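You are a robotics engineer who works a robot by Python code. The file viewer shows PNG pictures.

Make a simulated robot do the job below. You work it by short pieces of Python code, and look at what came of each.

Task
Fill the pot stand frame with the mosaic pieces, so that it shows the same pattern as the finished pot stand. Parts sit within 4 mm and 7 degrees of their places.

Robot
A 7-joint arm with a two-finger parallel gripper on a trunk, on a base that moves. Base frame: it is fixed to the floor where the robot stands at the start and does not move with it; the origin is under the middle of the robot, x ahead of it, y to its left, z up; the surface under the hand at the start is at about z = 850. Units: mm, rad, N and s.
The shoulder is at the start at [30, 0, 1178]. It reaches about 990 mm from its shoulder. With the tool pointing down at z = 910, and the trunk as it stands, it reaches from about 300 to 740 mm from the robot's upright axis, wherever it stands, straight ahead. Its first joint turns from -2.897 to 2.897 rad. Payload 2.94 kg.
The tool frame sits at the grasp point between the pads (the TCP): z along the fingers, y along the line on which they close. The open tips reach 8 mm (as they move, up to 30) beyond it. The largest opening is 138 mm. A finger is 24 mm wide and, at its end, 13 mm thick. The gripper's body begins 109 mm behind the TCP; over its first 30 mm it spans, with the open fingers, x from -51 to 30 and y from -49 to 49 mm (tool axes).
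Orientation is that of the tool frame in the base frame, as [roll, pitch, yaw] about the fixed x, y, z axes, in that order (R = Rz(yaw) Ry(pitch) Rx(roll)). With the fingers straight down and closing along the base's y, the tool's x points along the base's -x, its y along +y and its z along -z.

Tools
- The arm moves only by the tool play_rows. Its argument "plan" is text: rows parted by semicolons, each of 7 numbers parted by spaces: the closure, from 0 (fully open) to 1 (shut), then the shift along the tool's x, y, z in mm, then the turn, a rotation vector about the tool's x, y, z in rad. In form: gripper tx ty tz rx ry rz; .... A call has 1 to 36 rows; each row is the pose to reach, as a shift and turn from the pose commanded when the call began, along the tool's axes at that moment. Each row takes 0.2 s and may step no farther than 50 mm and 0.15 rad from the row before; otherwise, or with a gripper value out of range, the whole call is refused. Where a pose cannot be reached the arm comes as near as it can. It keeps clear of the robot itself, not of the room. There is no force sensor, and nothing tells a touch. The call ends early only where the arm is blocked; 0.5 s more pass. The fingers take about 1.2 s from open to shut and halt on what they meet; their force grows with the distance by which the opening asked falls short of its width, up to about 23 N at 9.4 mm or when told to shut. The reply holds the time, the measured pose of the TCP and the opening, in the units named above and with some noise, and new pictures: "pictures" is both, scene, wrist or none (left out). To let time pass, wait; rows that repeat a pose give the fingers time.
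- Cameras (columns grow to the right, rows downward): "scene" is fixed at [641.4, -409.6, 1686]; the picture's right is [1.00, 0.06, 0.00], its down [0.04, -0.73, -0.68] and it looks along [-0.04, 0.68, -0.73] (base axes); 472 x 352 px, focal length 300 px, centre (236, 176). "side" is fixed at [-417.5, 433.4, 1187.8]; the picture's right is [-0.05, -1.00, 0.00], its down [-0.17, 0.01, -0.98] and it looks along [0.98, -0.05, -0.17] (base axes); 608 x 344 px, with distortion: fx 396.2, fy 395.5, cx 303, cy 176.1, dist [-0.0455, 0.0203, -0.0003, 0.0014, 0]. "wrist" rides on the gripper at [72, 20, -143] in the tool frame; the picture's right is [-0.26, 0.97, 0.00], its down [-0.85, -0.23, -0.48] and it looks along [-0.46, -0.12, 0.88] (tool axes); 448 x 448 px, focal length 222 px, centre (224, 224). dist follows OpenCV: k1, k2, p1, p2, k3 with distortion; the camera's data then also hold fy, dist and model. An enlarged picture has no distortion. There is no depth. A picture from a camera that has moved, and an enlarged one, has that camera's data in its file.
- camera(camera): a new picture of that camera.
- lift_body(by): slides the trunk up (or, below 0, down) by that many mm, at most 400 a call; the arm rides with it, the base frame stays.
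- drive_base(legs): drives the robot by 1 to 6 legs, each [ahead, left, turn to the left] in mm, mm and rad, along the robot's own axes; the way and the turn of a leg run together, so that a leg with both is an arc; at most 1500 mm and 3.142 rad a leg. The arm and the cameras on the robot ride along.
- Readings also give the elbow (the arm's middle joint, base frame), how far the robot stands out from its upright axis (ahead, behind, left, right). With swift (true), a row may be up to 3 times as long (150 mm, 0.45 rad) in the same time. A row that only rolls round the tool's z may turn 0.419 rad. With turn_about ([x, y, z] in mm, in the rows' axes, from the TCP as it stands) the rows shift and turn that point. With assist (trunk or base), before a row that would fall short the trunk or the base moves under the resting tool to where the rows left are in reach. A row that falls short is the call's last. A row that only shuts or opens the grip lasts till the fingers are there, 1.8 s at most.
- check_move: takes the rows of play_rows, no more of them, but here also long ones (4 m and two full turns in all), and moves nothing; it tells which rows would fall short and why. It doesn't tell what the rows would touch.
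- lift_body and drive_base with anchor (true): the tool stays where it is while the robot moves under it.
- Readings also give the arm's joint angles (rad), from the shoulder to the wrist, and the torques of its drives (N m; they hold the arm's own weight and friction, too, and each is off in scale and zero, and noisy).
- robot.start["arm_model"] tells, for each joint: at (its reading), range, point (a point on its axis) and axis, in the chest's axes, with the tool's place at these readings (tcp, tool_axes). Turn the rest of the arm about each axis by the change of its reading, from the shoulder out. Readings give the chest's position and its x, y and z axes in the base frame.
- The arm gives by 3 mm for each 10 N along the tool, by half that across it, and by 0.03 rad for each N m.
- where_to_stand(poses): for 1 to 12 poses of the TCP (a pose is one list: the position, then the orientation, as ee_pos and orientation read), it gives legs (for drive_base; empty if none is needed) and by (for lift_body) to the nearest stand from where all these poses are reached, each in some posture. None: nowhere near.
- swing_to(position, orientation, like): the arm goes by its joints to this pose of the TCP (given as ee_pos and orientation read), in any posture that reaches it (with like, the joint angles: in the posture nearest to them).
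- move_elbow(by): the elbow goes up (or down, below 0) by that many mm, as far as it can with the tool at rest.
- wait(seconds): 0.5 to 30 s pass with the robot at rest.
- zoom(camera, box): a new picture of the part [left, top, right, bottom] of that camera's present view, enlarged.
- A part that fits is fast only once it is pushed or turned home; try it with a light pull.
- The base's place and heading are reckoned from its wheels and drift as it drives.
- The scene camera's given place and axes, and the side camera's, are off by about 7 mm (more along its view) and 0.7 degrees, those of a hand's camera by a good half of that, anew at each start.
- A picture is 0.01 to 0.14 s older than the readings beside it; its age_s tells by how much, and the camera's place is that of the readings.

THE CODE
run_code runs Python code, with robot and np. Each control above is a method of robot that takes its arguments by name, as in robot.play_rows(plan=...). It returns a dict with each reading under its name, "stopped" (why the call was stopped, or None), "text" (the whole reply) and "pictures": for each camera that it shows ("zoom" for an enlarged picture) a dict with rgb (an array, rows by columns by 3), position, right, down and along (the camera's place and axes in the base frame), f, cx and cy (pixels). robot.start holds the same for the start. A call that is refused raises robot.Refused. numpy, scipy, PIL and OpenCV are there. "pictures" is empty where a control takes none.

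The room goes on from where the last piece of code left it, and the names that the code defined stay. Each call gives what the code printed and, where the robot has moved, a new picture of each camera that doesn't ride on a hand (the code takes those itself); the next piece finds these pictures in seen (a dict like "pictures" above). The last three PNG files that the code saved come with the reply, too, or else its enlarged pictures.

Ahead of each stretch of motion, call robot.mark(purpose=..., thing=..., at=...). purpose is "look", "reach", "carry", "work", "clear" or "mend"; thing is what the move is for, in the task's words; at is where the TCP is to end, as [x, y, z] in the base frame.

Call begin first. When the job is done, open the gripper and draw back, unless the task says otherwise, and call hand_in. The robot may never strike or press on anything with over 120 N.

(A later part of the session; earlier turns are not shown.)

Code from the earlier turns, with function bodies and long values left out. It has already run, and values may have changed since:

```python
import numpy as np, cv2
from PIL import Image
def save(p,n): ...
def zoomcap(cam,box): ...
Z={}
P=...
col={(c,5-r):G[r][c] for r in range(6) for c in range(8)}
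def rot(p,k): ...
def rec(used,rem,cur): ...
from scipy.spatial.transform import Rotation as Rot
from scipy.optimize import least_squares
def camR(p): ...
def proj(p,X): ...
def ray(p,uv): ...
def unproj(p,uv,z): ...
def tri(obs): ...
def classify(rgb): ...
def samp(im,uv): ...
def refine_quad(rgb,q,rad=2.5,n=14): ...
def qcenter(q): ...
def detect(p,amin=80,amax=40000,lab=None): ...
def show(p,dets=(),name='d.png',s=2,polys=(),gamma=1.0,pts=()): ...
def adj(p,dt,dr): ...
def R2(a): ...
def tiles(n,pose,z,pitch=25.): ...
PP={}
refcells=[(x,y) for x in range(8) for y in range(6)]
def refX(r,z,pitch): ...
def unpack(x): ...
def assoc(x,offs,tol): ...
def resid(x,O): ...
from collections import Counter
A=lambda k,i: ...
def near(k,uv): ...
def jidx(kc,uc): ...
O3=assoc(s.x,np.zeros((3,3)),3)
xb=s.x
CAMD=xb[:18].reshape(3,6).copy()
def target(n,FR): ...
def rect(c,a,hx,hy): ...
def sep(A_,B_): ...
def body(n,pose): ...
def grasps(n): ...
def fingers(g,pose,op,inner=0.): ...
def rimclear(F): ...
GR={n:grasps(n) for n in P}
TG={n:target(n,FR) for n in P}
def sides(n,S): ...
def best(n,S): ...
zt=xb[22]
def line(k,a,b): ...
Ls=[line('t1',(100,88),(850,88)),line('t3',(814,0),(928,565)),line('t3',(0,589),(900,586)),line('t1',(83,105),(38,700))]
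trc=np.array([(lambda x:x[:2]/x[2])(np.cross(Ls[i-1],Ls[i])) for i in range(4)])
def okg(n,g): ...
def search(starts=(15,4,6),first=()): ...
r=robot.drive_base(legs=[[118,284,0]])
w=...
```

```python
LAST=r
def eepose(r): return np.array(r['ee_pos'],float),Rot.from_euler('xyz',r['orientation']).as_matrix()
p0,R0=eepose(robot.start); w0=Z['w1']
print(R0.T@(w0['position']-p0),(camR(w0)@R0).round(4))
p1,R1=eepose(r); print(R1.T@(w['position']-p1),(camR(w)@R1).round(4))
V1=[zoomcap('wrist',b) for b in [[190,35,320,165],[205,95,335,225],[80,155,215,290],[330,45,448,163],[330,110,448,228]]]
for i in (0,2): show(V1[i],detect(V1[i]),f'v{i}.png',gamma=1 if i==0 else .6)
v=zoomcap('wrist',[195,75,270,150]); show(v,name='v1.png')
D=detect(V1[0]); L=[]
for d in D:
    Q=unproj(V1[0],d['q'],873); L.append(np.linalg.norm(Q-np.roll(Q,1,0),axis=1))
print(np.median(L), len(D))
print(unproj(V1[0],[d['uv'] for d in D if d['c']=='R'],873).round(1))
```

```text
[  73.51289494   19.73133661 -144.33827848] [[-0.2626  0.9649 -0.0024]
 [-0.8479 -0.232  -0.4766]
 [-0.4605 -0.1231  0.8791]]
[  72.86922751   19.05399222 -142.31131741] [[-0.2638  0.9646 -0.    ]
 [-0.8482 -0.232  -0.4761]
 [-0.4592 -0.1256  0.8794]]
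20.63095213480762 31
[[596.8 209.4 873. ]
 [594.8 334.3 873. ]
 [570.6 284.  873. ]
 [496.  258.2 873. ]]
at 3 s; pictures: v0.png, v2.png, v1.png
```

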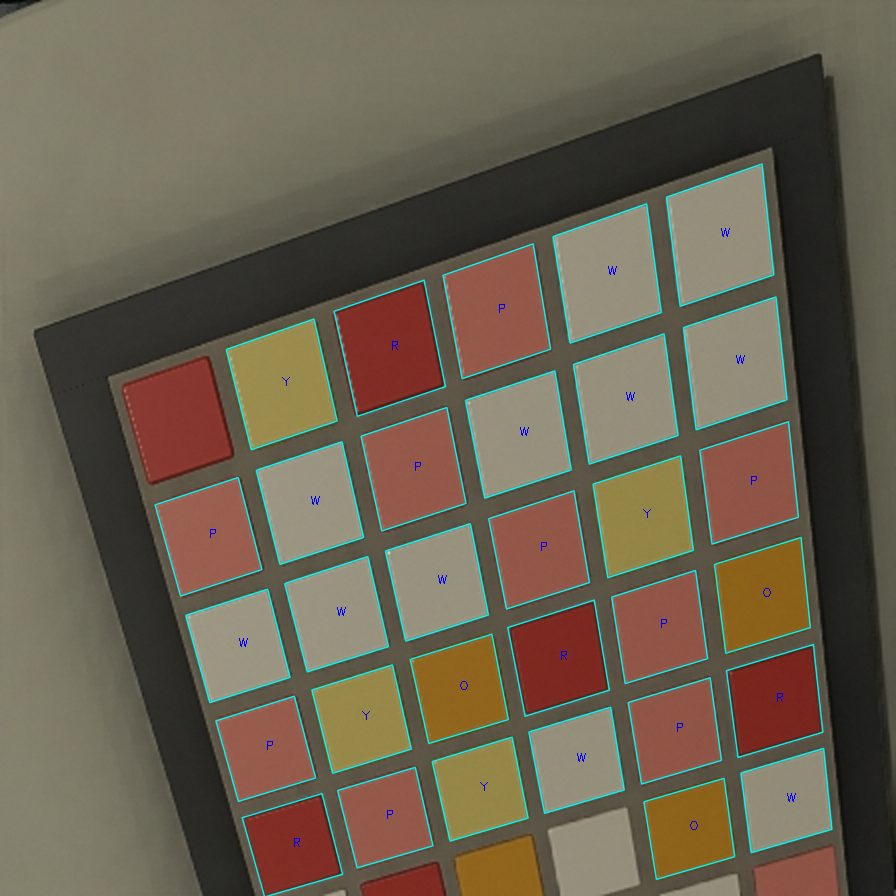

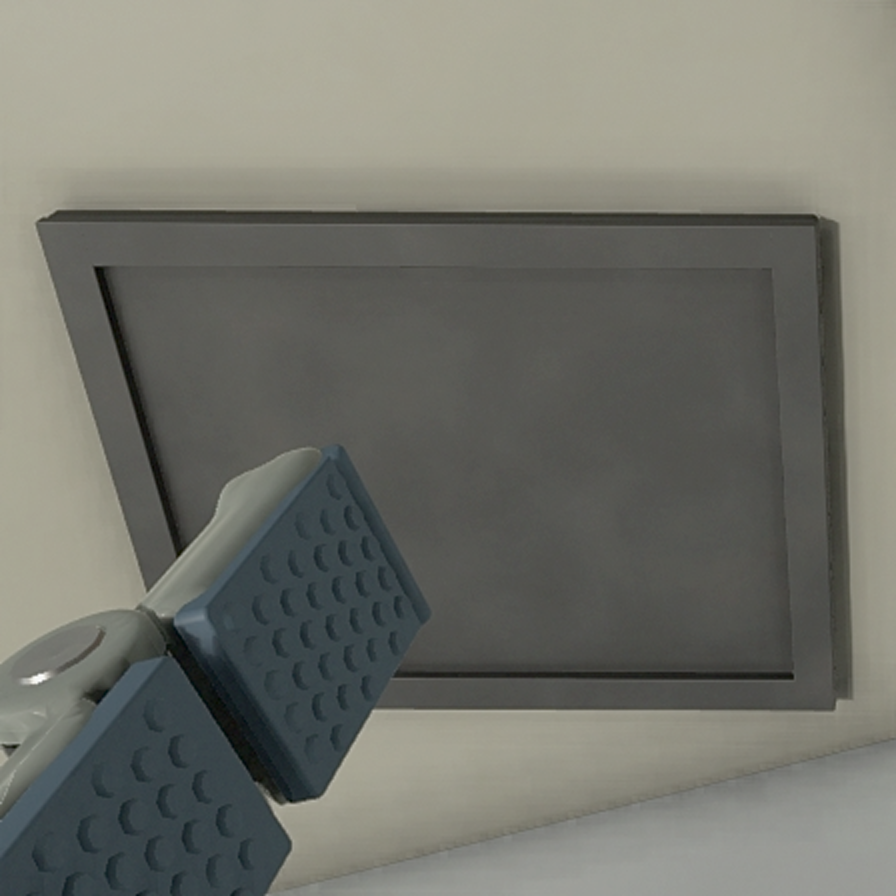

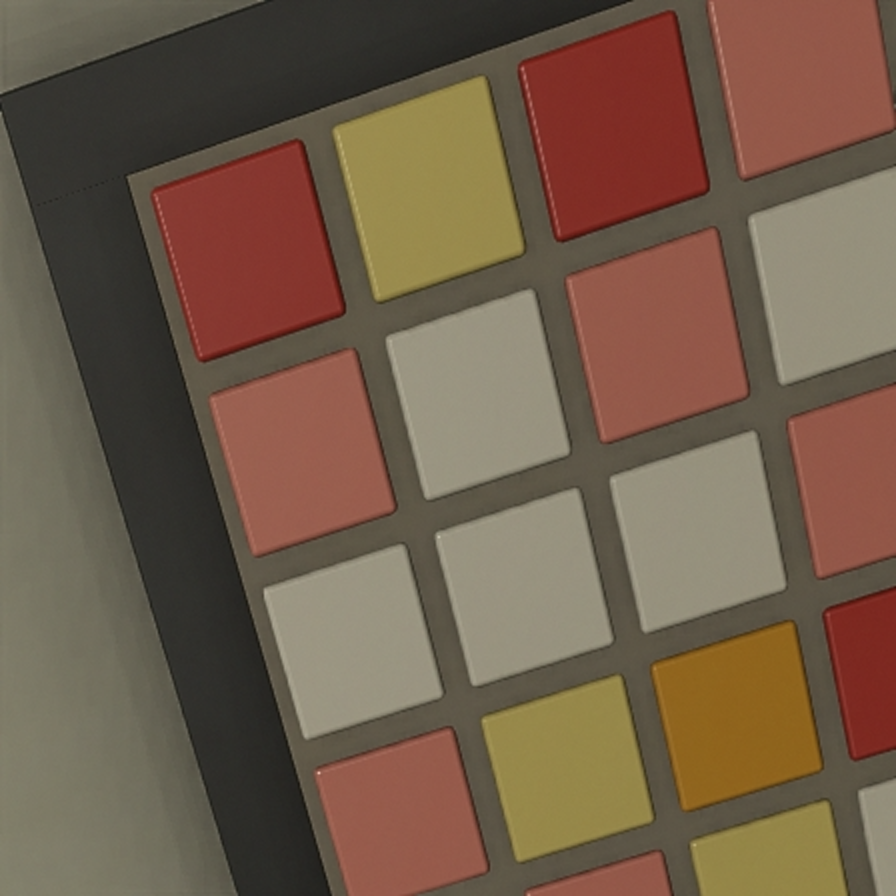

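```python
RD=np.diag([-1.,1,-1])
def Rz(a): return Rot.from_rotvec([0,0,a]).as_matrix()
def toolR(psi,lean=0.,roll=0.):  # lean about tool y, roll about tool x
    return Rz(psi)@RD@Rot.from_rotvec([0,lean,0]).as_matrix()@Rot.from_rotvec([roll,0,0]).as_matrix()
CMD=dict(p=np.array([582.6,197.6,1138.6]),R=toolR(-0.0045),psi=-0.0045,lean=0.,roll=0.,g=0.)
LOG=[]
def clos(w): return float(np.clip(1-w/138.,0,1))
def rows_for(W):
    p0,R0=CMD['p'],CMD['R']; out=[]
    for (p,psi,lean,roll,g) in W:
        t=R0.T@(p-p0); rv=Rot.from_matrix(R0.T@toolR(psi,lean,roll)).as_rotvec()
        out.append(f"{g:.4f} {t[0]:.3f} {t[1]:.3f} {t[2]:.3f} {rv[0]:.5f} {rv[1]:.5f} {rv[2]:.5f}")
    return '; '.join(out)
def play(W,check=False):
    global LAST
    plan=rows_for(W)
    if check:
        t=robot.check_move(plan=plan)['text']
        if 'every row is in reach' not in t: raise RuntimeError(t)
    r=robot.play_rows(plan=plan); LAST=r
    p,psi,lean,roll,g=W[-1]; CMD.update(p=np.array(p,float),R=toolR(psi,lean,roll),psi=psi,lean=lean,roll=roll,g=g)
    pe,Re=eepose(r); LOG.append((dict(CMD),r))
    print(f"t {r['t']} rows {len(W)} cmd {CMD['p'].round(1)} err {(pe-CMD['p']).round(1)} rot {(Rot.from_matrix(Re@CMD['R'].T).as_rotvec()*1000).round(1)} w {r['gripper_width']} q7 {r['joint angles'][6]} chest {r['chest position'][2]} stopped {r['stopped']}")
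    if r['stopped']: print(r['text']); raise RuntimeError('stopped')
    return r
ss=lambda s:s*s*(3-2*s)
def transfer(p1,psi1,g1,lean1=0.,roll1=0.,up=0.,h0=70.,h1=60.,pre=(),vmax=44.):
    """rows: optional straight lift, then one arc that ends coming straight down"""
    W=list(pre); p0=CMD['p'].copy(); a0=np.array([CMD['psi'],CMD['lean'],CMD['roll']]); a1=np.array([psi1,lean1,roll1]); g0=W[-1][4] if W else CMD['g']
    if up:
        for f in (.2,.55,1.): W.append((p0+[0,0,up*f],*a0,g0))
        p0=p0+[0,0,up]
    s=np.linspace(0,1,800)[:,None]; p1=np.array(p1,float); ez=np.array([0,0,1.])
    B=(1-s)**3*p0+3*(1-s)**2*s*(p0+h0*ez)+3*(1-s)*s*s*(p1+h1*ez)+s**3*p1
    An=a0+(a1-a0)*ss(s)
    d=np.maximum(np.linalg.norm(np.diff(B,axis=0),axis=1)/vmax,np.linalg.norm(np.diff(An,axis=0),axis=1)/.138)
    L=np.r_[0,np.cumsum(d)]
    for N in range(3,40):
        k=np.arange(1,N+1); v=np.minimum(1,np.minimum((k+(0.6 if up else -.3))/3.,(N-k+.6)/3.2))
        if v.sum()>=L[-1]: break
    c=np.cumsum(v)/v.sum()*L[-1]
    for ci in c:
        u=np.interp(ci,L,s[:,0]); f=lambda M:np.array([np.interp(u,s[:,0],M[:,j]) for j in range(3)])
        W.append((f(B),*f(An),g0+(g1-g0)*ss(min(1,max(0,(u-.05)/.6)))))
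    return W
def gpose(n,g,pose):
    return pose[:2]+R2(pose[2])@g['c'], pose[2]+g['ax']*np.pi/2-np.pi/2   # centre, psi (mod pi)
OFF=np.array([0,4.])
g4=[g for g in GR[4] if g['w']==24 and g['ecc']<1][0]
c,psi=gpose(4,g4,PP[4]); psi=psi+np.pi; print(c,np.degrees(psi))
robot.mark(purpose='reach',thing='white-pink-red mosaic piece',at=[*(c+OFF),896])
W=transfer(np.r_[c+OFF,950],psi,clos(38),h0=0,h1=90)
r=play(W,check=True)
w=robot.camera(camera='wrist')['pictures']['wrist']; show(w,name='w.png')
```

```text
[604.04704938 773.23481068] 64.5379783662995
t 7.0 rows 17 cmd [604.  777.2 950. ] err [ 1.3  0.7 -0.9] rot [-5.6 -0.2  3.2] w 38.3 q7 -0.155 chest 1178.2 stopped None
at 7 s; pictures: scene, side, w.png
```

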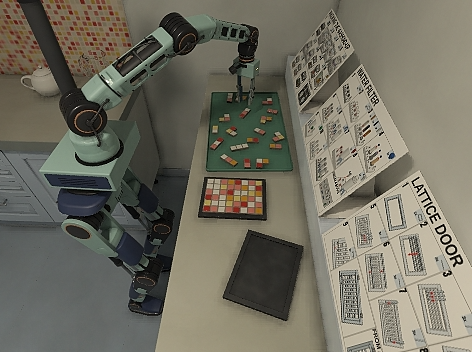

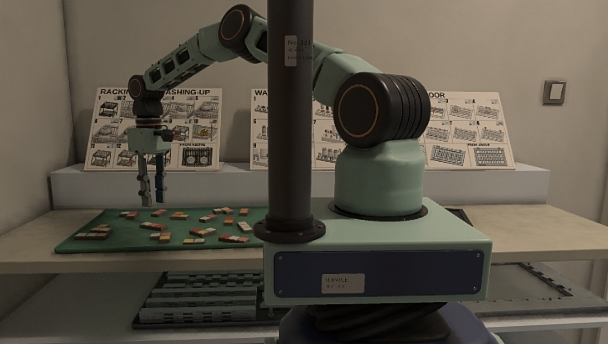

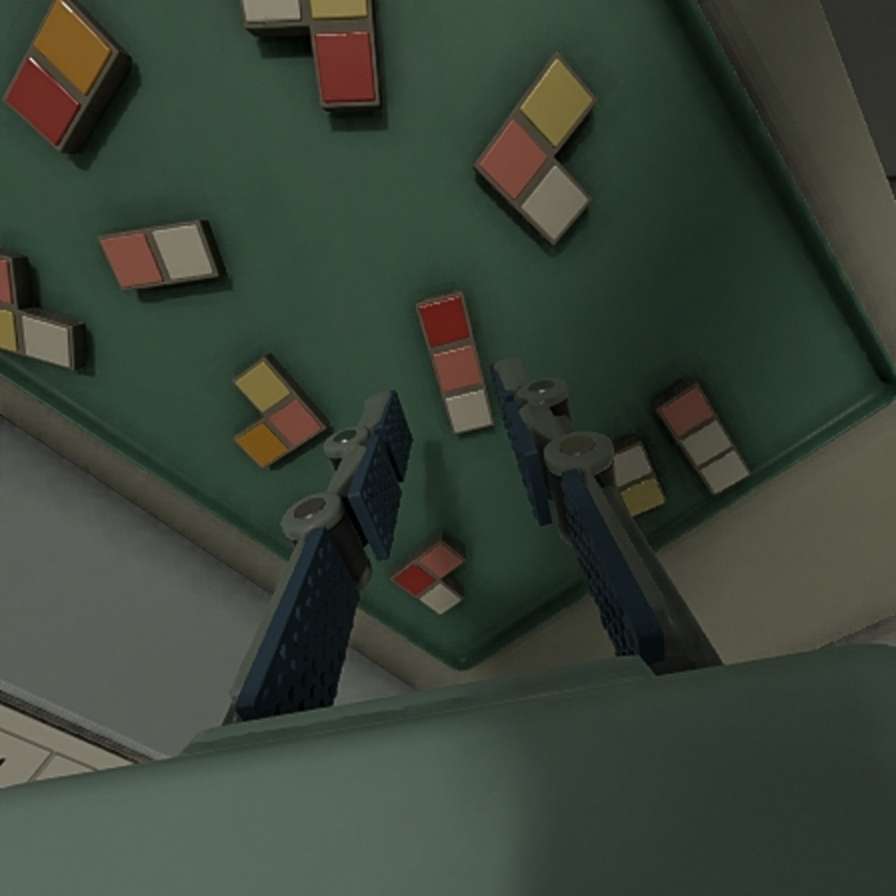

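```python
F1=zoomcap('wrist',[185,165,275,255]); show(F1,name='a.png',gamma=.7)
F2=zoomcap('side',[100,180,202,238]); show(F2,name='b.png',gamma=.8)
F3=zoomcap('scene',[205,75,284,134]); show(F3,name='c.png',gamma=.8)
for F in (F1,F2,F3): print({k:v for k,v in F.items() if k!='rgb'})
```

```text
{'position': array([ 555.5,  720.9, 1092.8]), 'right': array([-0.7604,  0.6494, -0.0045]), 'down': array([0.5705, 0.6712, 0.4733]), 'along': array([ 0.3104,  0.3573, -0.8809]), 'f': 1105.8, 'cx': 194.1, 'cy': 293.7, 'age_s': 0.027}
{'position': array([-417.5,  433.4, 1187.8]), 'right': array([-0.0464, -0.9989,  0.    ]), 'down': array([-0.1727,  0.008 , -0.9849]), 'along': array([ 0.9839, -0.0457, -0.1729]), 'f': 2305.0, 'cx': 1197.7, 'cy': -21.8, 'age_s': 0.086}
{'position': array([ 641.4, -409.6, 1686. ]), 'right': array([0.9982, 0.0598, 0.    ]), 'down': array([ 0.0437, -0.7296, -0.6825]), 'along': array([-0.0408,  0.6812, -0.7309]), 'f': 1791.2, 'cx': 185.3, 'cy': 602.6, 'age_s': 0.075}
at 7 s; pictures: a.png, b.png, c.png
```

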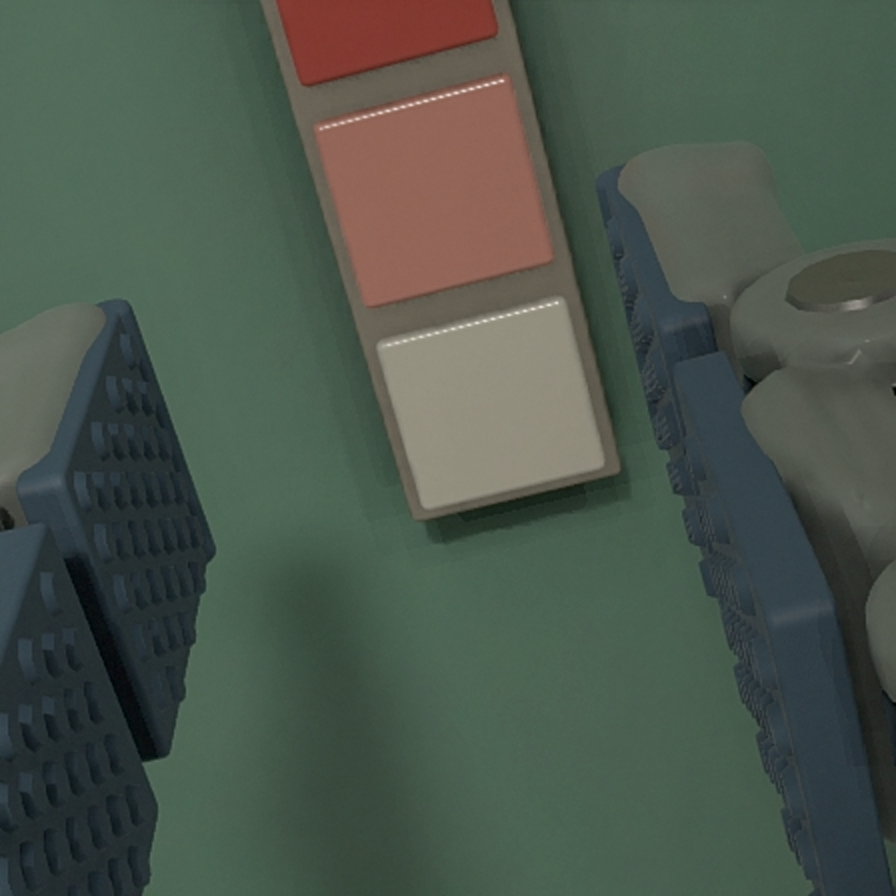

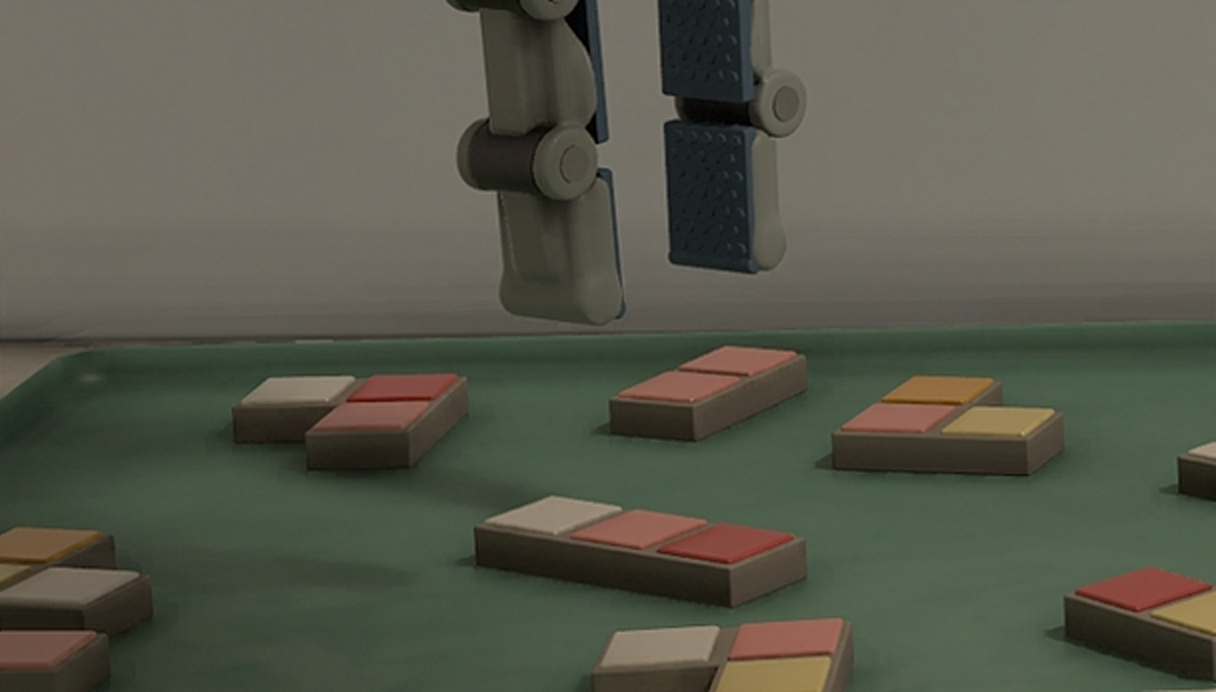

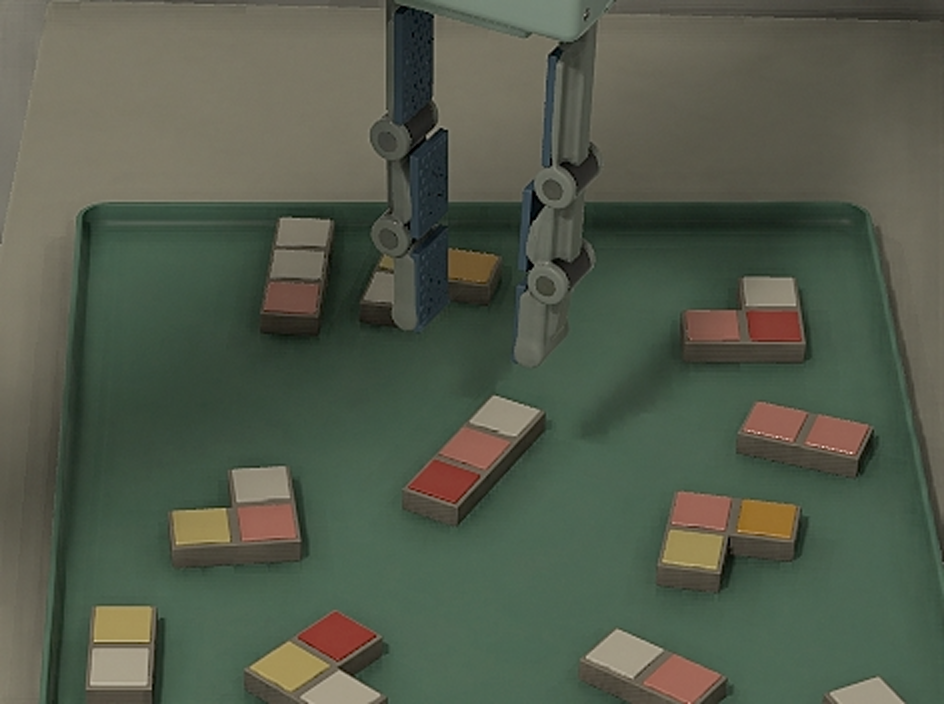

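```python
TS=10.3
SQ=np.array([[-1,-1],[1,-1],[1,1],[-1,1]],float)
def tquads(n,pose,z,ts=None):
    ts=TS if ts is None else ts
    return np.array([np.c_[SQ*ts@R2(pose[2]).T+c[:2],np.full(4,z)] for c in tiles(n,pose,z)])
def refquads(r,z,ts=None):
    ts=TS if ts is None else ts
    return np.array([np.c_[SQ*ts@R2(r[2]).T+c[:2],np.full(4,z)] for c in refX(r,z,25.)])
def cover(boxes): return [zoomcap('wrist',b) for b in boxes]
def good_quad(p,q,rad=4):
    H,Wd=p['rgb'].shape[:2]
    if q.min()<rad+2 or q[:,0].max()>Wd-rad-2 or q[:,1].max()>H-rad-2: return None
    r=refine_quad(p['rgb'],q,rad=rad)
    if r is None or not np.isfinite(r[0]).all(): return None
    r=refine_quad(p['rgb'],r[0],rad=2)
    if r is None or r[1]>.3 or not np.isfinite(r[0]).all(): return None
    d=r[0]-q
    if np.abs(d-d.mean(0)).max()>max(1.6,.035*np.linalg.norm(q[0]-q[2])): return None
    return r[0]
def match(p,Q,cols,tol):
    """Q: (N,4,3) predicted tile quads -> list (index, quad uv), via free detection"""
    out=[]; C=proj(p,Q.mean(1))
    for d in detect(p):
        e=np.linalg.norm(C-d['uv'],axis=1)+np.array([0 if c==d['c'] else 1e3 for c in cols]); j=e.argmin()
        q=proj(p,Q[j]); sc=np.linalg.norm(q[0]-q[2])/29
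        if e[j]>tol*sc or d['res']>.3: continue
        q0=q-C[j]+d['uv']; o=[np.linalg.norm(d['q']-v,axis=1).argmin() for v in q0]
        if len(set(o))==4 and np.abs(d['q'][o]-q0).max()<max(2,1.5*sc): out.append((j,d['q'][o]))
    return out
V2=cover([[x,y,x+150,y+150] for x in (0,110,230) for y in (0,75,170)]+[[170,130,280,240]])
RM=np.array([[-0.2632,0.9648,0],[-0.848,-0.2315,-0.4765],[-0.46,-0.1245,0.8792]]); U_,_,Vt=np.linalg.svd(RM); RM=U_@Vt; TM=np.array([72.,20,-143])
def toolpose_of(p): Rt=camR(p).T@RM; return p['position']-Rt@TM,Rt
def withcam(p,pt,Rt,he):
    q=dict(p); q['position']=pt+Rt@(TM+he[:3]); q['right'],q['down'],q['along']=RM@Rot.from_rotvec(he[3:]).as_matrix().T@Rt.T; return q
allcols=[col[c] for c in refcells]+[c for n in range(1,19) for _,c in P[n]]
def allquads(ref,zr,zt,pp,ts=None): return np.vstack([refquads(ref,zr,ts)]+[tquads(n,pp[n-1],zt,ts) for n in range(1,19)])
views=[[Z['w2'],Z['w3'],Z['w4']],V1,V2]
fix={'ref':0,'t1':0,'t2':0,'t3':0,'t4':0,'s1':1,'s4':1,'s5':1,'s3':1}
pp0=np.array([PP[n] for n in range(1,19)])
Q0=allquads(xb[18:21],xb[21],xb[22],pp0)
OW=[]
for vi,V in enumerate(views):
    for p in V:
        pa=adj(p,np.array([3,-3.,0]),np.zeros(3))
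        OW+= [(vi,p,j,q) for j,q in match(pa,Q0,allcols,11)]
print(Counter(o[0] for o in OW))
tipobs=[(F1,2,(1,-1),(128,303)),(F1,2,(-1,-1),(215,552)),(F1,2,(1,1),(598,180)),(F2,1,(-1,-1),(670,264)),(F2,1,(1,-1),(755,272)),(F2,1,(1,1),(625,317)),(F3,0,(1,1),(416,329)),(F3,0,(-1,1),(448,301)),(F3,0,(1,-1),(514,361))]
tp=[toolpose_of(V[0]) for V in views]
for (pt,Rt),r_ in zip(tp,[robot.start,r1 if 'r1' in globals() else None,LAST]): print(pt.round(1))
tp[0]=(np.array([462.2,-93.8,1138.3]),toolR(0)); tp[1]=(np.array([582.6,197.6,1138.6]),toolR(-.0045))
pe,Re=eepose(LAST); tp[2]=((tp[2][0]+pe)/2,Rot.from_matrix([tp[2][1],Re]).mean().as_matrix())
def up2(x): return x[:12].reshape(2,6),x[12:18],x[18:36].reshape(3,6),x[36:39],x[39],x[40],x[41],x[42:45],x[45:].reshape(18,3)
def res2(x,split=False):
    cams,he,vd,ref,zr,zt,ts,tip,pp=up2(x); Q=allquads(ref,zr,zt,pp,ts); r=[]
    T_=[(pt+d[:3],Rot.from_rotvec(d[3:]).as_matrix()@Rt) for (pt,Rt),d in zip(tp,vd)]
    cache={}
    for vi,p,j,q in OW:
        if id(p) not in cache: cache[id(p)]=withcam(p,*T_[vi],he)
        r.append(((proj(cache[id(p)],Q[j])-q)/.6).ravel())
    C=Q.mean(1)
    for k,ci in fix.items():
        J=[j for kk,j,_ in O3 if kk==k]; r.append(((proj(adj(Z[k],cams[ci][:3],cams[ci][3:]),C[J])-np.array([u for kk,j,u in O3 if kk==k]))/.4).ravel())
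    rt=[]
    for p,ci,(sx,sy),uv in tipobs:
        X_=T_[2][0]+T_[2][1]@np.array([sx*tip[0],sy*tip[1],tip[2]])
        pc=withcam(p,*T_[2],he) if ci==2 else adj(p,cams[ci][:3],cams[ci][3:])
        rt.append((proj(pc,X_)[0]-np.array(uv)/2)/(1.5 if ci==2 else .7))
    r+=rt
    r+=[(cams/np.array([5]*3+[.008]*3)).ravel(),he/np.array([2.5]*3+[.004]*3),(vd/np.array([[4,4,.5,.002,.002,.008],[.5]*3+[.002]*3,[.5]*3+[.002]*3])).ravel(),[(tip[0]-11.7)/.4]]
    if split: return np.array(rt)
    return np.concatenate(r)
x2=np.r_[CAMD[:2].ravel(),np.zeros(24),xb[18:23],TS,12,19,29,pp0.ravel()]
s2=least_squares(res2,x2,loss='soft_l1',x_scale='jac',max_nfev=25); x2=s2.x
cams,he,vd,ref,zr,zt,ts,tip,pp=up2(x2)
np.set_printoptions(suppress=True,linewidth=150)
print(np.std(s2.fun)); print(cams.round(4)); print('he',he.round(4)); print(vd.round(4)); print(ref,zr,zt,ts,tip); print(res2(x2,True).round(1).tolist())
```

```text
Counter({1: 82, 0: 44, 2: 25})
[ 461.3  -93.7 1138.8]
[ 582.2  197.4 1137.8]
[604.5 776.6 949.5]
1.0635845031498103
[[-7.5629  4.1045 -1.1453  0.0065 -0.0071  0.0054]
 [-1.5767 -1.7094  3.8811 -0.0095  0.0103 -0.0055]]
he [-1.1461 -0.8538  0.0287  0.0007 -0.0035  0.0042]
[[ 1.0637  0.5726  0.0759  0.0005 -0.0011 -0.0004]
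 [ 0.6566 -2.6271  0.6823 -0.0069 -0.0027  0.0032]
 [ 0.9857 -6.2279  0.4656 -0.0096  0.0001  0.0012]]
[587.80881249 266.209432     0.01503336] 873.845640082565 869.8004410109232 10.375088474156543 [12.98769062 20.04759357 25.14574773]
[[-5.5, 2.2], [-2.0, 9.7], [-1.3, 0.7], [-5.9, -0.0], [-2.6, 1.6], [-1.3, 0.0], [3.9, 2.9], [4.0, -0.0], [1.0, 0.6]]
at 7 s; pictures: 078_zoom.png, 079_zoom.png, 080_zoom.png
```

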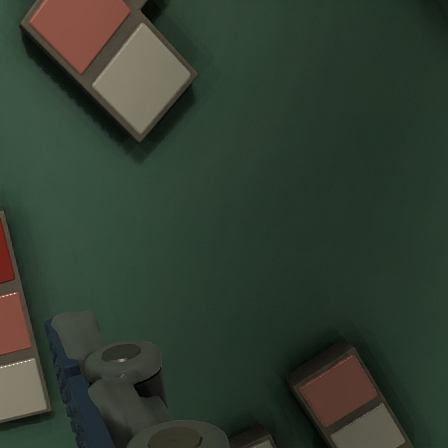

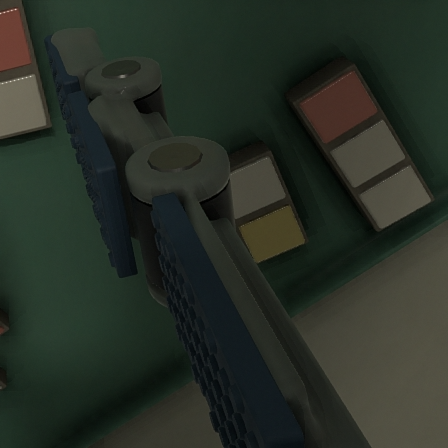

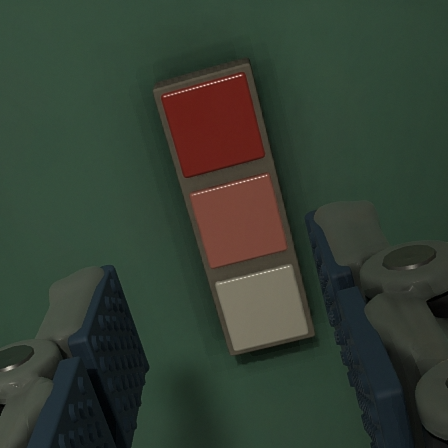

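```python
s2=least_squares(res2,x2,method='lm'); x2=s2.x
def rep():
    cams,he,vd,ref,zr,zt,ts,tip,pp=up2(x2)
    print(np.std(s2.fun)); print(cams.round(4)); print('he',he.round(4)); print(vd.round(4)); print(ref,zr,zt,ts,tip); print(res2(x2,True).round(1).tolist())
    f=s2.fun[:8*len(OW)].reshape(-1,8)
    for vi in range(3):
        m=np.array([o[0]==vi for o in OW]); print(vi,np.sqrt((f[m]**2).mean()).round(2),np.abs(f[m]).max().round(1))
rep()
Image.fromarray(V2[-1]['rgb']).save('a.png')
```

```text
0.7332544292573937
[[-8.8108 10.25   -3.1561  0.0074 -0.0066  0.0043]
 [-2.2787  6.1328  3.6285 -0.0094  0.0106 -0.0071]]
he [-2.6651 -2.5637  0.4307 -0.0024 -0.0008  0.0013]
[[-0.0161  7.8844 -0.509  -0.0013 -0.0008 -0.0034]
 [ 0.4452  1.6088 -0.8655  0.0014  0.0011  0.0005]
 [-0.334  -1.8959  1.3697  0.0002  0.0016 -0.0007]]
[586.90258461 272.39795028   0.01411002] 873.1604976171376 869.2013350085147 10.379276991120667 [11.89344634 19.86201618 25.97256125]
[[-0.9, 0.5], [-0.5, 1.0], [2.0, -0.5], [0.3, -0.6], [-1.7, 1.0], [0.4, -1.5], [3.1, 2.6], [1.4, 1.3], [-0.4, 0.5]]
0 0.66 3.3
1 0.6 1.8
2 0.95 3.3
at 7 s; pictures: a.png
```

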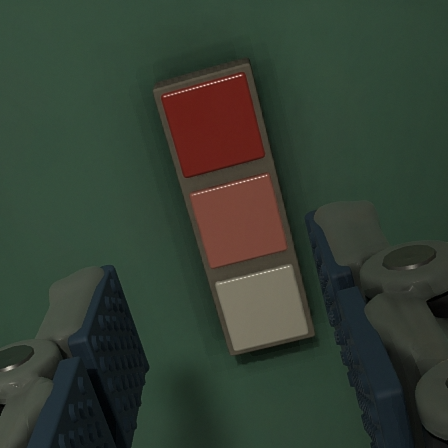

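```python
PITCH=25.
def tiles(n,pose,z,pitch=None):
    c=np.array([p for p,_ in P[n]],float)*(PITCH if pitch is None else pitch)
    return np.c_[c@R2(pose[2]).T+pose[:2],np.full(len(c),z)]
def refquads(r,z,ts=None):
    ts=TS if ts is None else ts
    return np.array([np.c_[SQ*ts@R2(r[2]).T+c[:2],np.full(4,z)] for c in refX(r,z,PITCH)])
def res3(x):
    global PITCH
    PITCH=x[-1]; return res2(x[:-1])
s2=least_squares(res3,np.r_[x2,25.],method='lm'); x2=s2.x[:-1]; PITCH=s2.x[-1]; print('pitch',PITCH); rep()
cams,he,vd,ref,zr,zt,ts,tip,pp=up2(x2)
T2=(tp[2][0]+vd[2,:3],Rot.from_rotvec(vd[2,3:]).as_matrix()@tp[2][1])
pc=withcam(V2[-1],*T2,he)
# intensity profiles across the piece, in its own frame
pose=pp[3]
def prof(pc,pose,z,a,b,n=300,wid=6):
    a=np.array(a,float);b=np.array(b,float); t=(b-a)/np.linalg.norm(b-a); nn=np.array([-t[1],t[0]])
    L=a+np.linspace(0,1,n)[:,None,None]*(b-a)+np.linspace(-wid,wid,13)[None,:,None]*nn
    X=np.c_[L.reshape(-1,2)@R2(pose[2]).T+pose[:2],np.full(L.shape[0]*13,z)]
    return samp(pc['rgb'].astype(np.float32),proj(pc,X)).reshape(n,13,3).mean(1)
def rectify(pc,pose,z,x0,x1,y0,y1,s=12):
    gx,gy=np.meshgrid(np.arange(x0,x1,1/s)+.5/s,np.arange(y1,y0,-1/s)-.5/s)
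    X=np.c_[np.c_[gx.ravel(),gy.ravel()]@R2(pose[2]).T+pose[:2],np.full(gx.size,z)]
    uv=proj(pc,X).reshape(*gx.shape,2).astype(np.float32)-.5
    return cv2.remap(pc['rgb'],uv[...,0],uv[...,1],cv2.INTER_CUBIC)
v=prof(pc,pose,zt-.5,(25,-15),(25,15),121)
print([(round(-15+i*.25,2),v[i].round().astype(int).tolist()) for i in list(range(8,22))+list(range(99,113))])
v=prof(pc,pose,zt-.5,(-15,0),(65,0),321)
print([(round(-15+i*.25,2),v[i].round().astype(int).tolist()) for i in list(range(8,22))+list(range(299,315))])
Image.fromarray(rectify(pc,pose,zt-.5,-20,70,-20,20)).save('a.png')
```

```text
pitch 25.216550445362447
0.7122465985321441
[[-7.8743  3.3606  0.7082  0.0069 -0.0064  0.0046]
 [-9.5714  5.603   2.4888 -0.0092  0.0104 -0.0071]]
he [-2.2651 -2.5308  0.7956 -0.0024 -0.0009  0.0013]
[[-1.1426  3.2621 -0.1889 -0.0009 -0.0009 -0.0035]
 [ 0.3709 -0.1358 -0.1793 -0.0001  0.0009  0.0004]
 [-0.1786 -0.0049  0.3363  0.001   0.0018 -0.0002]]
[587.16489547 270.74239012   0.01404963] 869.8455072660734 865.9553948031331 10.465294574220874 [11.92223822 20.00663451 27.62342677]
[[-0.5, 0.0], [-0.3, 0.2], [2.4, -0.9], [0.6, -0.9], [-1.6, 0.7], [0.5, -1.9], [2.8, 2.6], [1.0, 1.3], [-0.7, 0.5]]
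0 0.67 3.4
1 0.59 1.7
2 0.95 3.3
[(-13.0, [25, 36, 27]), (-12.75, [24, 33, 24]), (-12.5, [26, 31, 22]), (-12.25, [43, 44, 34]), (-12.0, [63, 60, 49]), (-11.75, [67, 63, 52]), (-11.5, [67, 62, 51]), (-11.25, [67, 61, 50]), (-11.0, [69, 59, 49]), (-10.75, [78, 59, 48]), (-10.5, [90, 59, 48]), (-10.25, [106, 65, 53]), (-10.0, [114, 69, 56]), (-9.75, [116, 69, 57]), (9.75, [119, 70, 58]), (10.0, [118, 71, 58]), (10.25, [112, 68, 56]), (10.5, [99, 65, 53]), (10.75, [84, 63, 52]), (11.0, [75, 64, 53]), (11.25, [72, 66, 54]), (11.5, [72, 67, 55]), (11.75, [71, 67, 56]), (12.0, [59, 59, 48]), (12.25, [43, 49, 38]), (12.5, [36, 48, 37]), (12.75, [35, 49, 38]), (13.0, [35, 50, 39])]
[(-13.0, [11, 19, 13]), (-12.75, [12, 19, 12]), (-12.5, [11, 18, 11]), (-12.25, [12, 17, 10]), (-12.0, [25, 26, 19]), (-11.75, [51, 49, 41]), (-11.5, [65, 62, 51]), (-11.25, [65, 61, 50]), (-11.0, [65, 61, 49]), (-10.75, [80, 76, 63]), (-10.5, [103, 99, 84]), (-10.25, [116, 112, 96]), (-10.0, [118, 113, 97]), (-9.75, [117, 112, 96]), (59.75, [101, 32, 25]), (60.0, [96, 31, 23]), (60.25, [107, 50, 43]), (60.5, [180, 130, 122]), (60.75, [139, 88, 80]), (61.0, [92, 40, 32]), (61.25, [87, 49, 40]), (61.5, [82, 63, 52]), (61.75, [74, 65, 53]), (62.0, [72, 66, 54]), (62.25, [78, 72, 59]), (62.5, [85, 79, 66]), (62.75, [81, 76, 64]), (63.0, [61, 58, 47]), (63.25, [56, 54, 44]), (63.5, [55, 53, 44])]
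at 7 s; pictures: a.png
```

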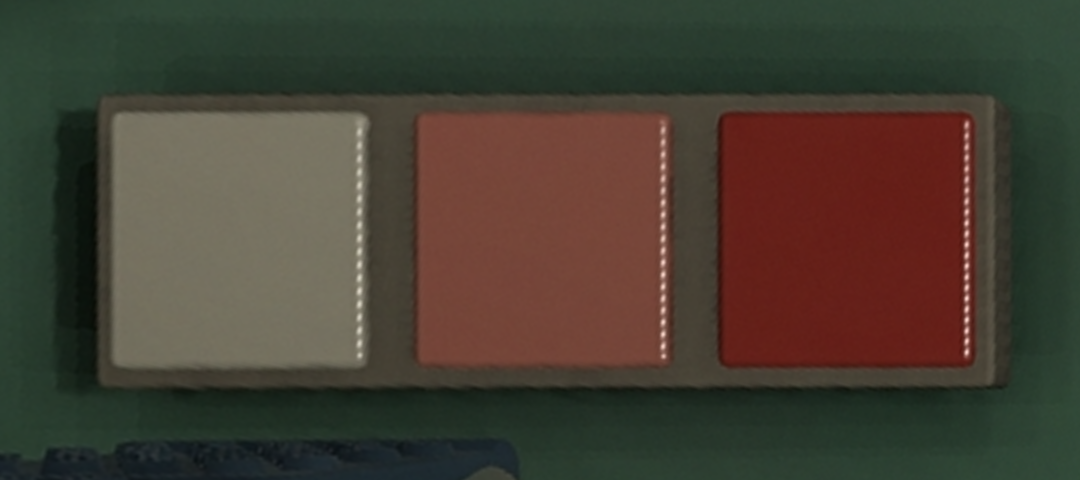

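```python
CAMS=cams.copy(); HE=he.copy(); REF=ref.copy(); ZR=zr; ZT=zt; TS=ts; PP={n:pp[n-1].copy() for n in P}
def fx(p,ci): return adj(p,CAMS[ci][:3],CAMS[ci][3:])
def vprof(pc,a,b,z0,z1,step=.25):
    zs=np.arange(z0,z1,step); t=np.linspace(0,1,40)[:,None]; L=np.array(a)*(1-t)+np.array(b)*t
    return zs,np.array([samp(pc['rgb'].astype(np.float32),proj(pc,np.c_[L,np.full(40,z)])).mean(0) for z in zs])
import matplotlib
```

```text
Traceback (most recent call last):
  File "code24", line 6, in <module>
    import matplotlib
ModuleNotFoundError: No module named 'matplotlib'
at 7 s; pictures: none, as the robot has not moved
```

```python
def L2W(pose,xy): return pose[:2]+R2(pose[2])@np.array(xy,float)
def pr(zs,v,z0): print(' '.join(f"{z-z0:.2f}:{int(a[0])},{int(a[1])}" for z,a in zip(zs,v)))
pc=fx(F2,1)
zs,v=vprof(pc,L2W(PP[4],(17,-12.15)),L2W(PP[4],(33,-12.15)),ZT-12,ZT+3); pr(zs,v,ZT)
pc=fx(Z['s1'],1)
print('ref body'); zs,v=vprof(pc,L2W(REF,(-100.4,-5)),L2W(REF,(-100.4,-20)),ZR-9,ZR+3); pr(zs,v,ZR)
print('ref outer'); zs,v=vprof(pc,L2W(REF,(-114,-5)),L2W(REF,(-114,-50)),ZR-19,ZR-2); pr(zs,v,ZR)
im=Image.fromarray((255*(Z['s1']['rgb'][250:335,100:200]/255.)**.6).astype(np.uint8)).resize((1000,850),Image.BICUBIC); im.save('a.png')
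im=Image.fromarray((255*(Z['s2']['rgb'][100:235,50:200]/255.)**.55).astype(np.uint8)).resize((1050,945),Image.BICUBIC); im.save('b.png')
```

```text
-12.00:36,46 -11.75:35,44 -11.50:33,42 -11.25:32,39 -11.00:29,36 -10.75:24,29 -10.50:19,22 -10.25:15,16 -10.00:14,14 -9.75:16,14 -9.50:17,15 -9.25:18,15 -9.00:18,15 -8.75:18,15 -8.50:18,16 -8.25:18,16 -8.00:19,16 -7.75:19,16 -7.50:19,17 -7.25:20,17 -7.00:20,18 -6.75:21,18 -6.50:21,18 -6.25:21,19 -6.00:22,19 -5.75:23,20 -5.50:23,21 -5.25:24,21 -5.00:25,22 -4.75:25,22 -4.50:26,23 -4.25:27,23 -4.00:28,24 -3.75:28,25 -3.50:29,25 -3.25:29,26 -3.00:30,26 -2.75:31,27 -2.50:31,27 -2.25:31,26 -2.00:31,26 -1.75:36,30 -1.50:46,39 -1.25:62,52 -1.00:75,63 -0.75:81,66 -0.50:75,56 -0.25:67,42 0.00:67,37 0.25:80,44 0.50:97,55 0.75:111,65 1.00:119,72 1.25:124,76 1.50:124,76 1.75:122,75 2.00:121,75 2.25:119,76 2.50:119,76 2.75:118,77
ref body
-9.00:31,28 -8.75:31,27 -8.50:30,26 -8.25:29,25 -8.00:28,24 -7.75:27,23 -7.50:25,22 -7.25:24,21 -7.00:23,20 -6.75:22,19 -6.50:23,19 -6.25:25,21 -6.00:28,23 -5.75:30,25 -5.50:30,25 -5.25:30,24 -5.00:30,24 -4.75:30,24 -4.50:30,24 -4.25:30,24 -4.00:30,24 -3.75:30,24 -3.50:31,25 -3.25:31,25 -3.00:32,26 -2.75:33,26 -2.50:34,28 -2.25:35,29 -2.00:34,27 -1.75:34,27 -1.50:41,33 -1.25:55,45 -1.00:79,66 -0.75:85,67 -0.50:78,53 -0.25:68,34 0.00:62,20 0.25:79,30 0.50:98,42 0.75:110,50 1.00:117,55 1.25:121,58 1.50:123,61 1.75:123,62 2.00:123,63 2.25:122,63 2.50:123,63 2.75:123,63
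ref outer
-19.00:41,36 -18.75:35,31 -18.50:24,20 -18.25:12,9 -18.00:5,3 -17.75:3,2 -17.50:5,4 -17.25:7,6 -17.00:8,6 -16.75:8,7 -16.50:8,7 -16.25:9,7 -16.00:9,7 -15.75:9,7 -15.50:9,8 -15.25:10,8 -15.00:10,8 -14.75:11,9 -14.50:12,10 -14.25:12,10 -14.00:13,11 -13.75:14,11 -13.50:15,12 -13.25:15,13 -13.00:15,13 -12.75:16,13 -12.50:16,13 -12.25:19,15 -12.00:22,19 -11.75:26,22 -11.50:26,23 -11.25:23,19 -11.00:19,16 -10.75:16,13 -10.50:16,13 -10.25:17,14 -10.00:17,15 -9.75:17,15 -9.50:17,15 -9.25:18,15 -9.00:18,15 -8.75:18,15 -8.50:18,16 -8.25:18,16 -8.00:18,16 -7.75:18,16 -7.50:18,16 -7.25:18,15 -7.00:18,15 -6.75:22,19 -6.50:28,24 -6.25:33,29 -6.00:35,31 -5.75:34,30 -5.50:33,29 -5.25:33,29 -5.00:32,29 -4.75:32,28 -4.50:31,27 -4.25:30,26 -4.00:29,25 -3.75:28,25 -3.50:27,24 -3.25:26,22 -3.00:25,21 -2.75:23,20 -2.50:22,19 -2.25:21,18
at 7 s; pictures: a.png, b.png
```

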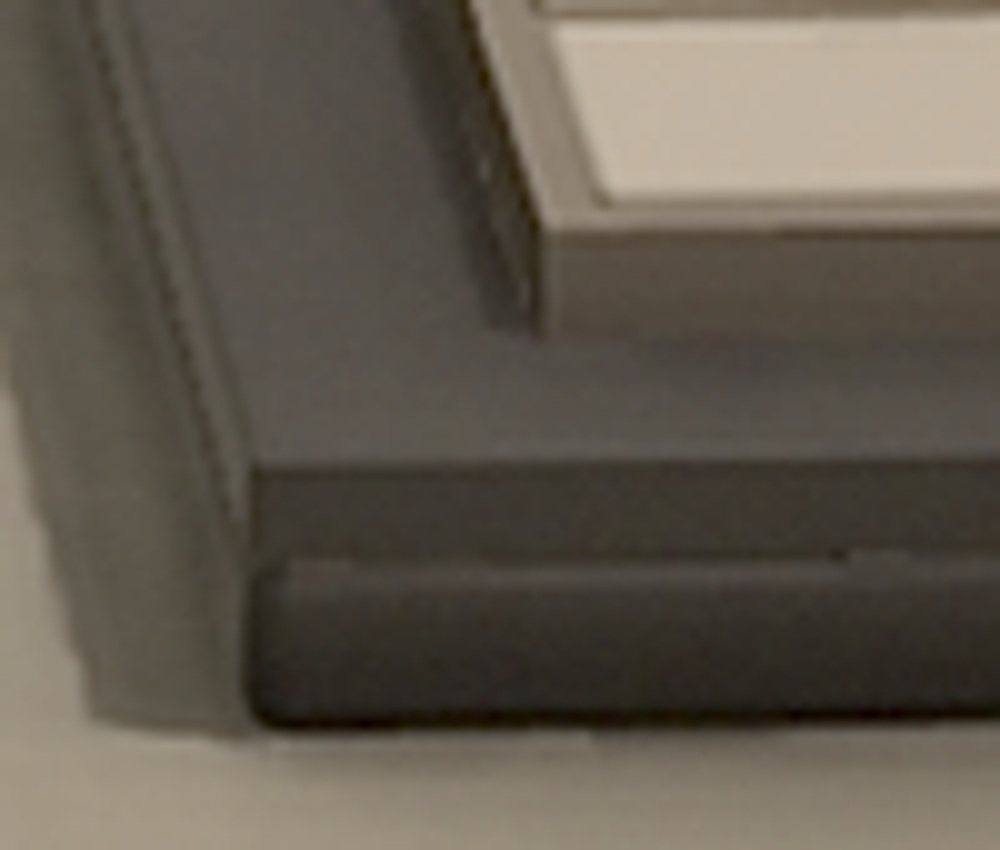

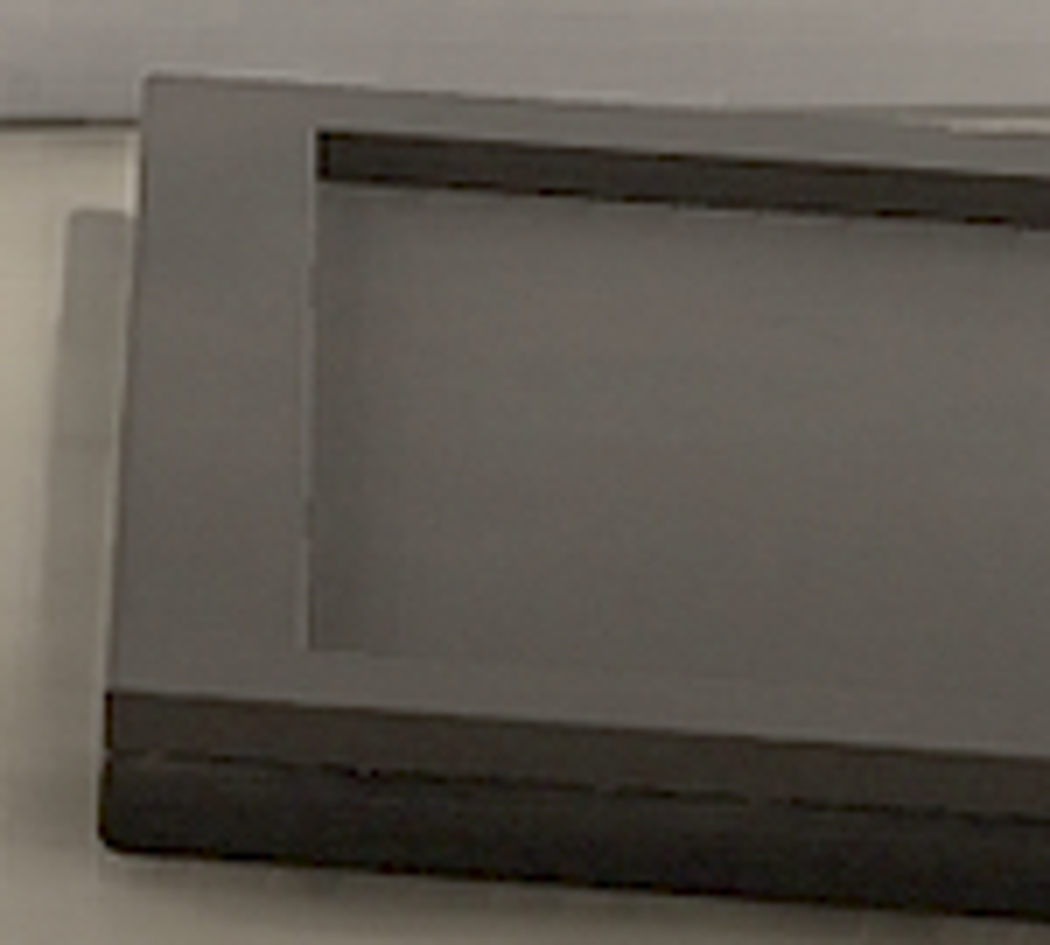

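```python
def line_rows(p1,psi1=None,g1=None,lean1=None,roll1=None,n=None,lat=.6,vmax=22.):
    """eased move; the sideways part and the turn are done in the first part of the way"""
    p0=CMD['p']; p1=np.array(p1,float); a0=np.array([CMD['psi'],CMD['lean'],CMD['roll']])
    a1=np.array([a0[0] if psi1 is None else psi1,a0[1] if lean1 is None else lean1,a0[2] if roll1 is None else roll1]); g0=CMD['g']; g1=g0 if g1 is None else g1
    if n is None: n=int(np.clip(np.ceil(1.5*np.linalg.norm(p1-p0)/vmax)+1,2,12))
    W=[]
    for k in range(1,n+1):
        s=k/n; u=1-(1-s)**2*(1+s*1.2) ; l=ss(min(1,s/lat))
        W.append((np.r_[p0[:2]+(p1-p0)[:2]*l,p0[2]+(p1-p0)[2]*u],*(a0+(a1-a0)*l),g0+(g1-g0)*l))
    return W
def psi_of(R): v=-R[:,0]; y=R[:,1]; return np.arctan2(y[1],y[0])-np.pi/2
wrap=lambda a:(a+np.pi)%(2*np.pi)-np.pi
c=tiles(4,PP[4],0)[1,:2]; psi=wrap(PP[4][2]+np.pi)
err=T2[0]-CMD['p']; dpsi=wrap(psi_of(T2[1])-CMD['psi']); print(c,np.degrees(psi),err,dpsi)
tipoff=T2[1]@[0,0,27.9]
des=np.r_[c,ZT-4.9]-tipoff
r=play(line_rows(des-err,psi-dpsi,clos(33)))
F1=zoomcap('wrist',[175,150,285,260]); show(F1,name='a.png',gamma=.7)
F2=zoomcap('side',[100,180,202,238]); show(F2,name='b.png',gamma=.7)
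```

```text
[603.74213498 782.16021488] 64.37738956325506 [ 0.67378562  0.02343062 -0.34944421] 0.0032311349123457234
t 8.4 rows 6 cmd [603.1 782.3 889.3] err [ 0.9  0.7 -1.3] rot [ 2.1 -0.3 -0.8] w 32.9 q7 -0.138 chest 1178.2 stopped None
at 8 s; pictures: scene, side, a.png, b.png
```

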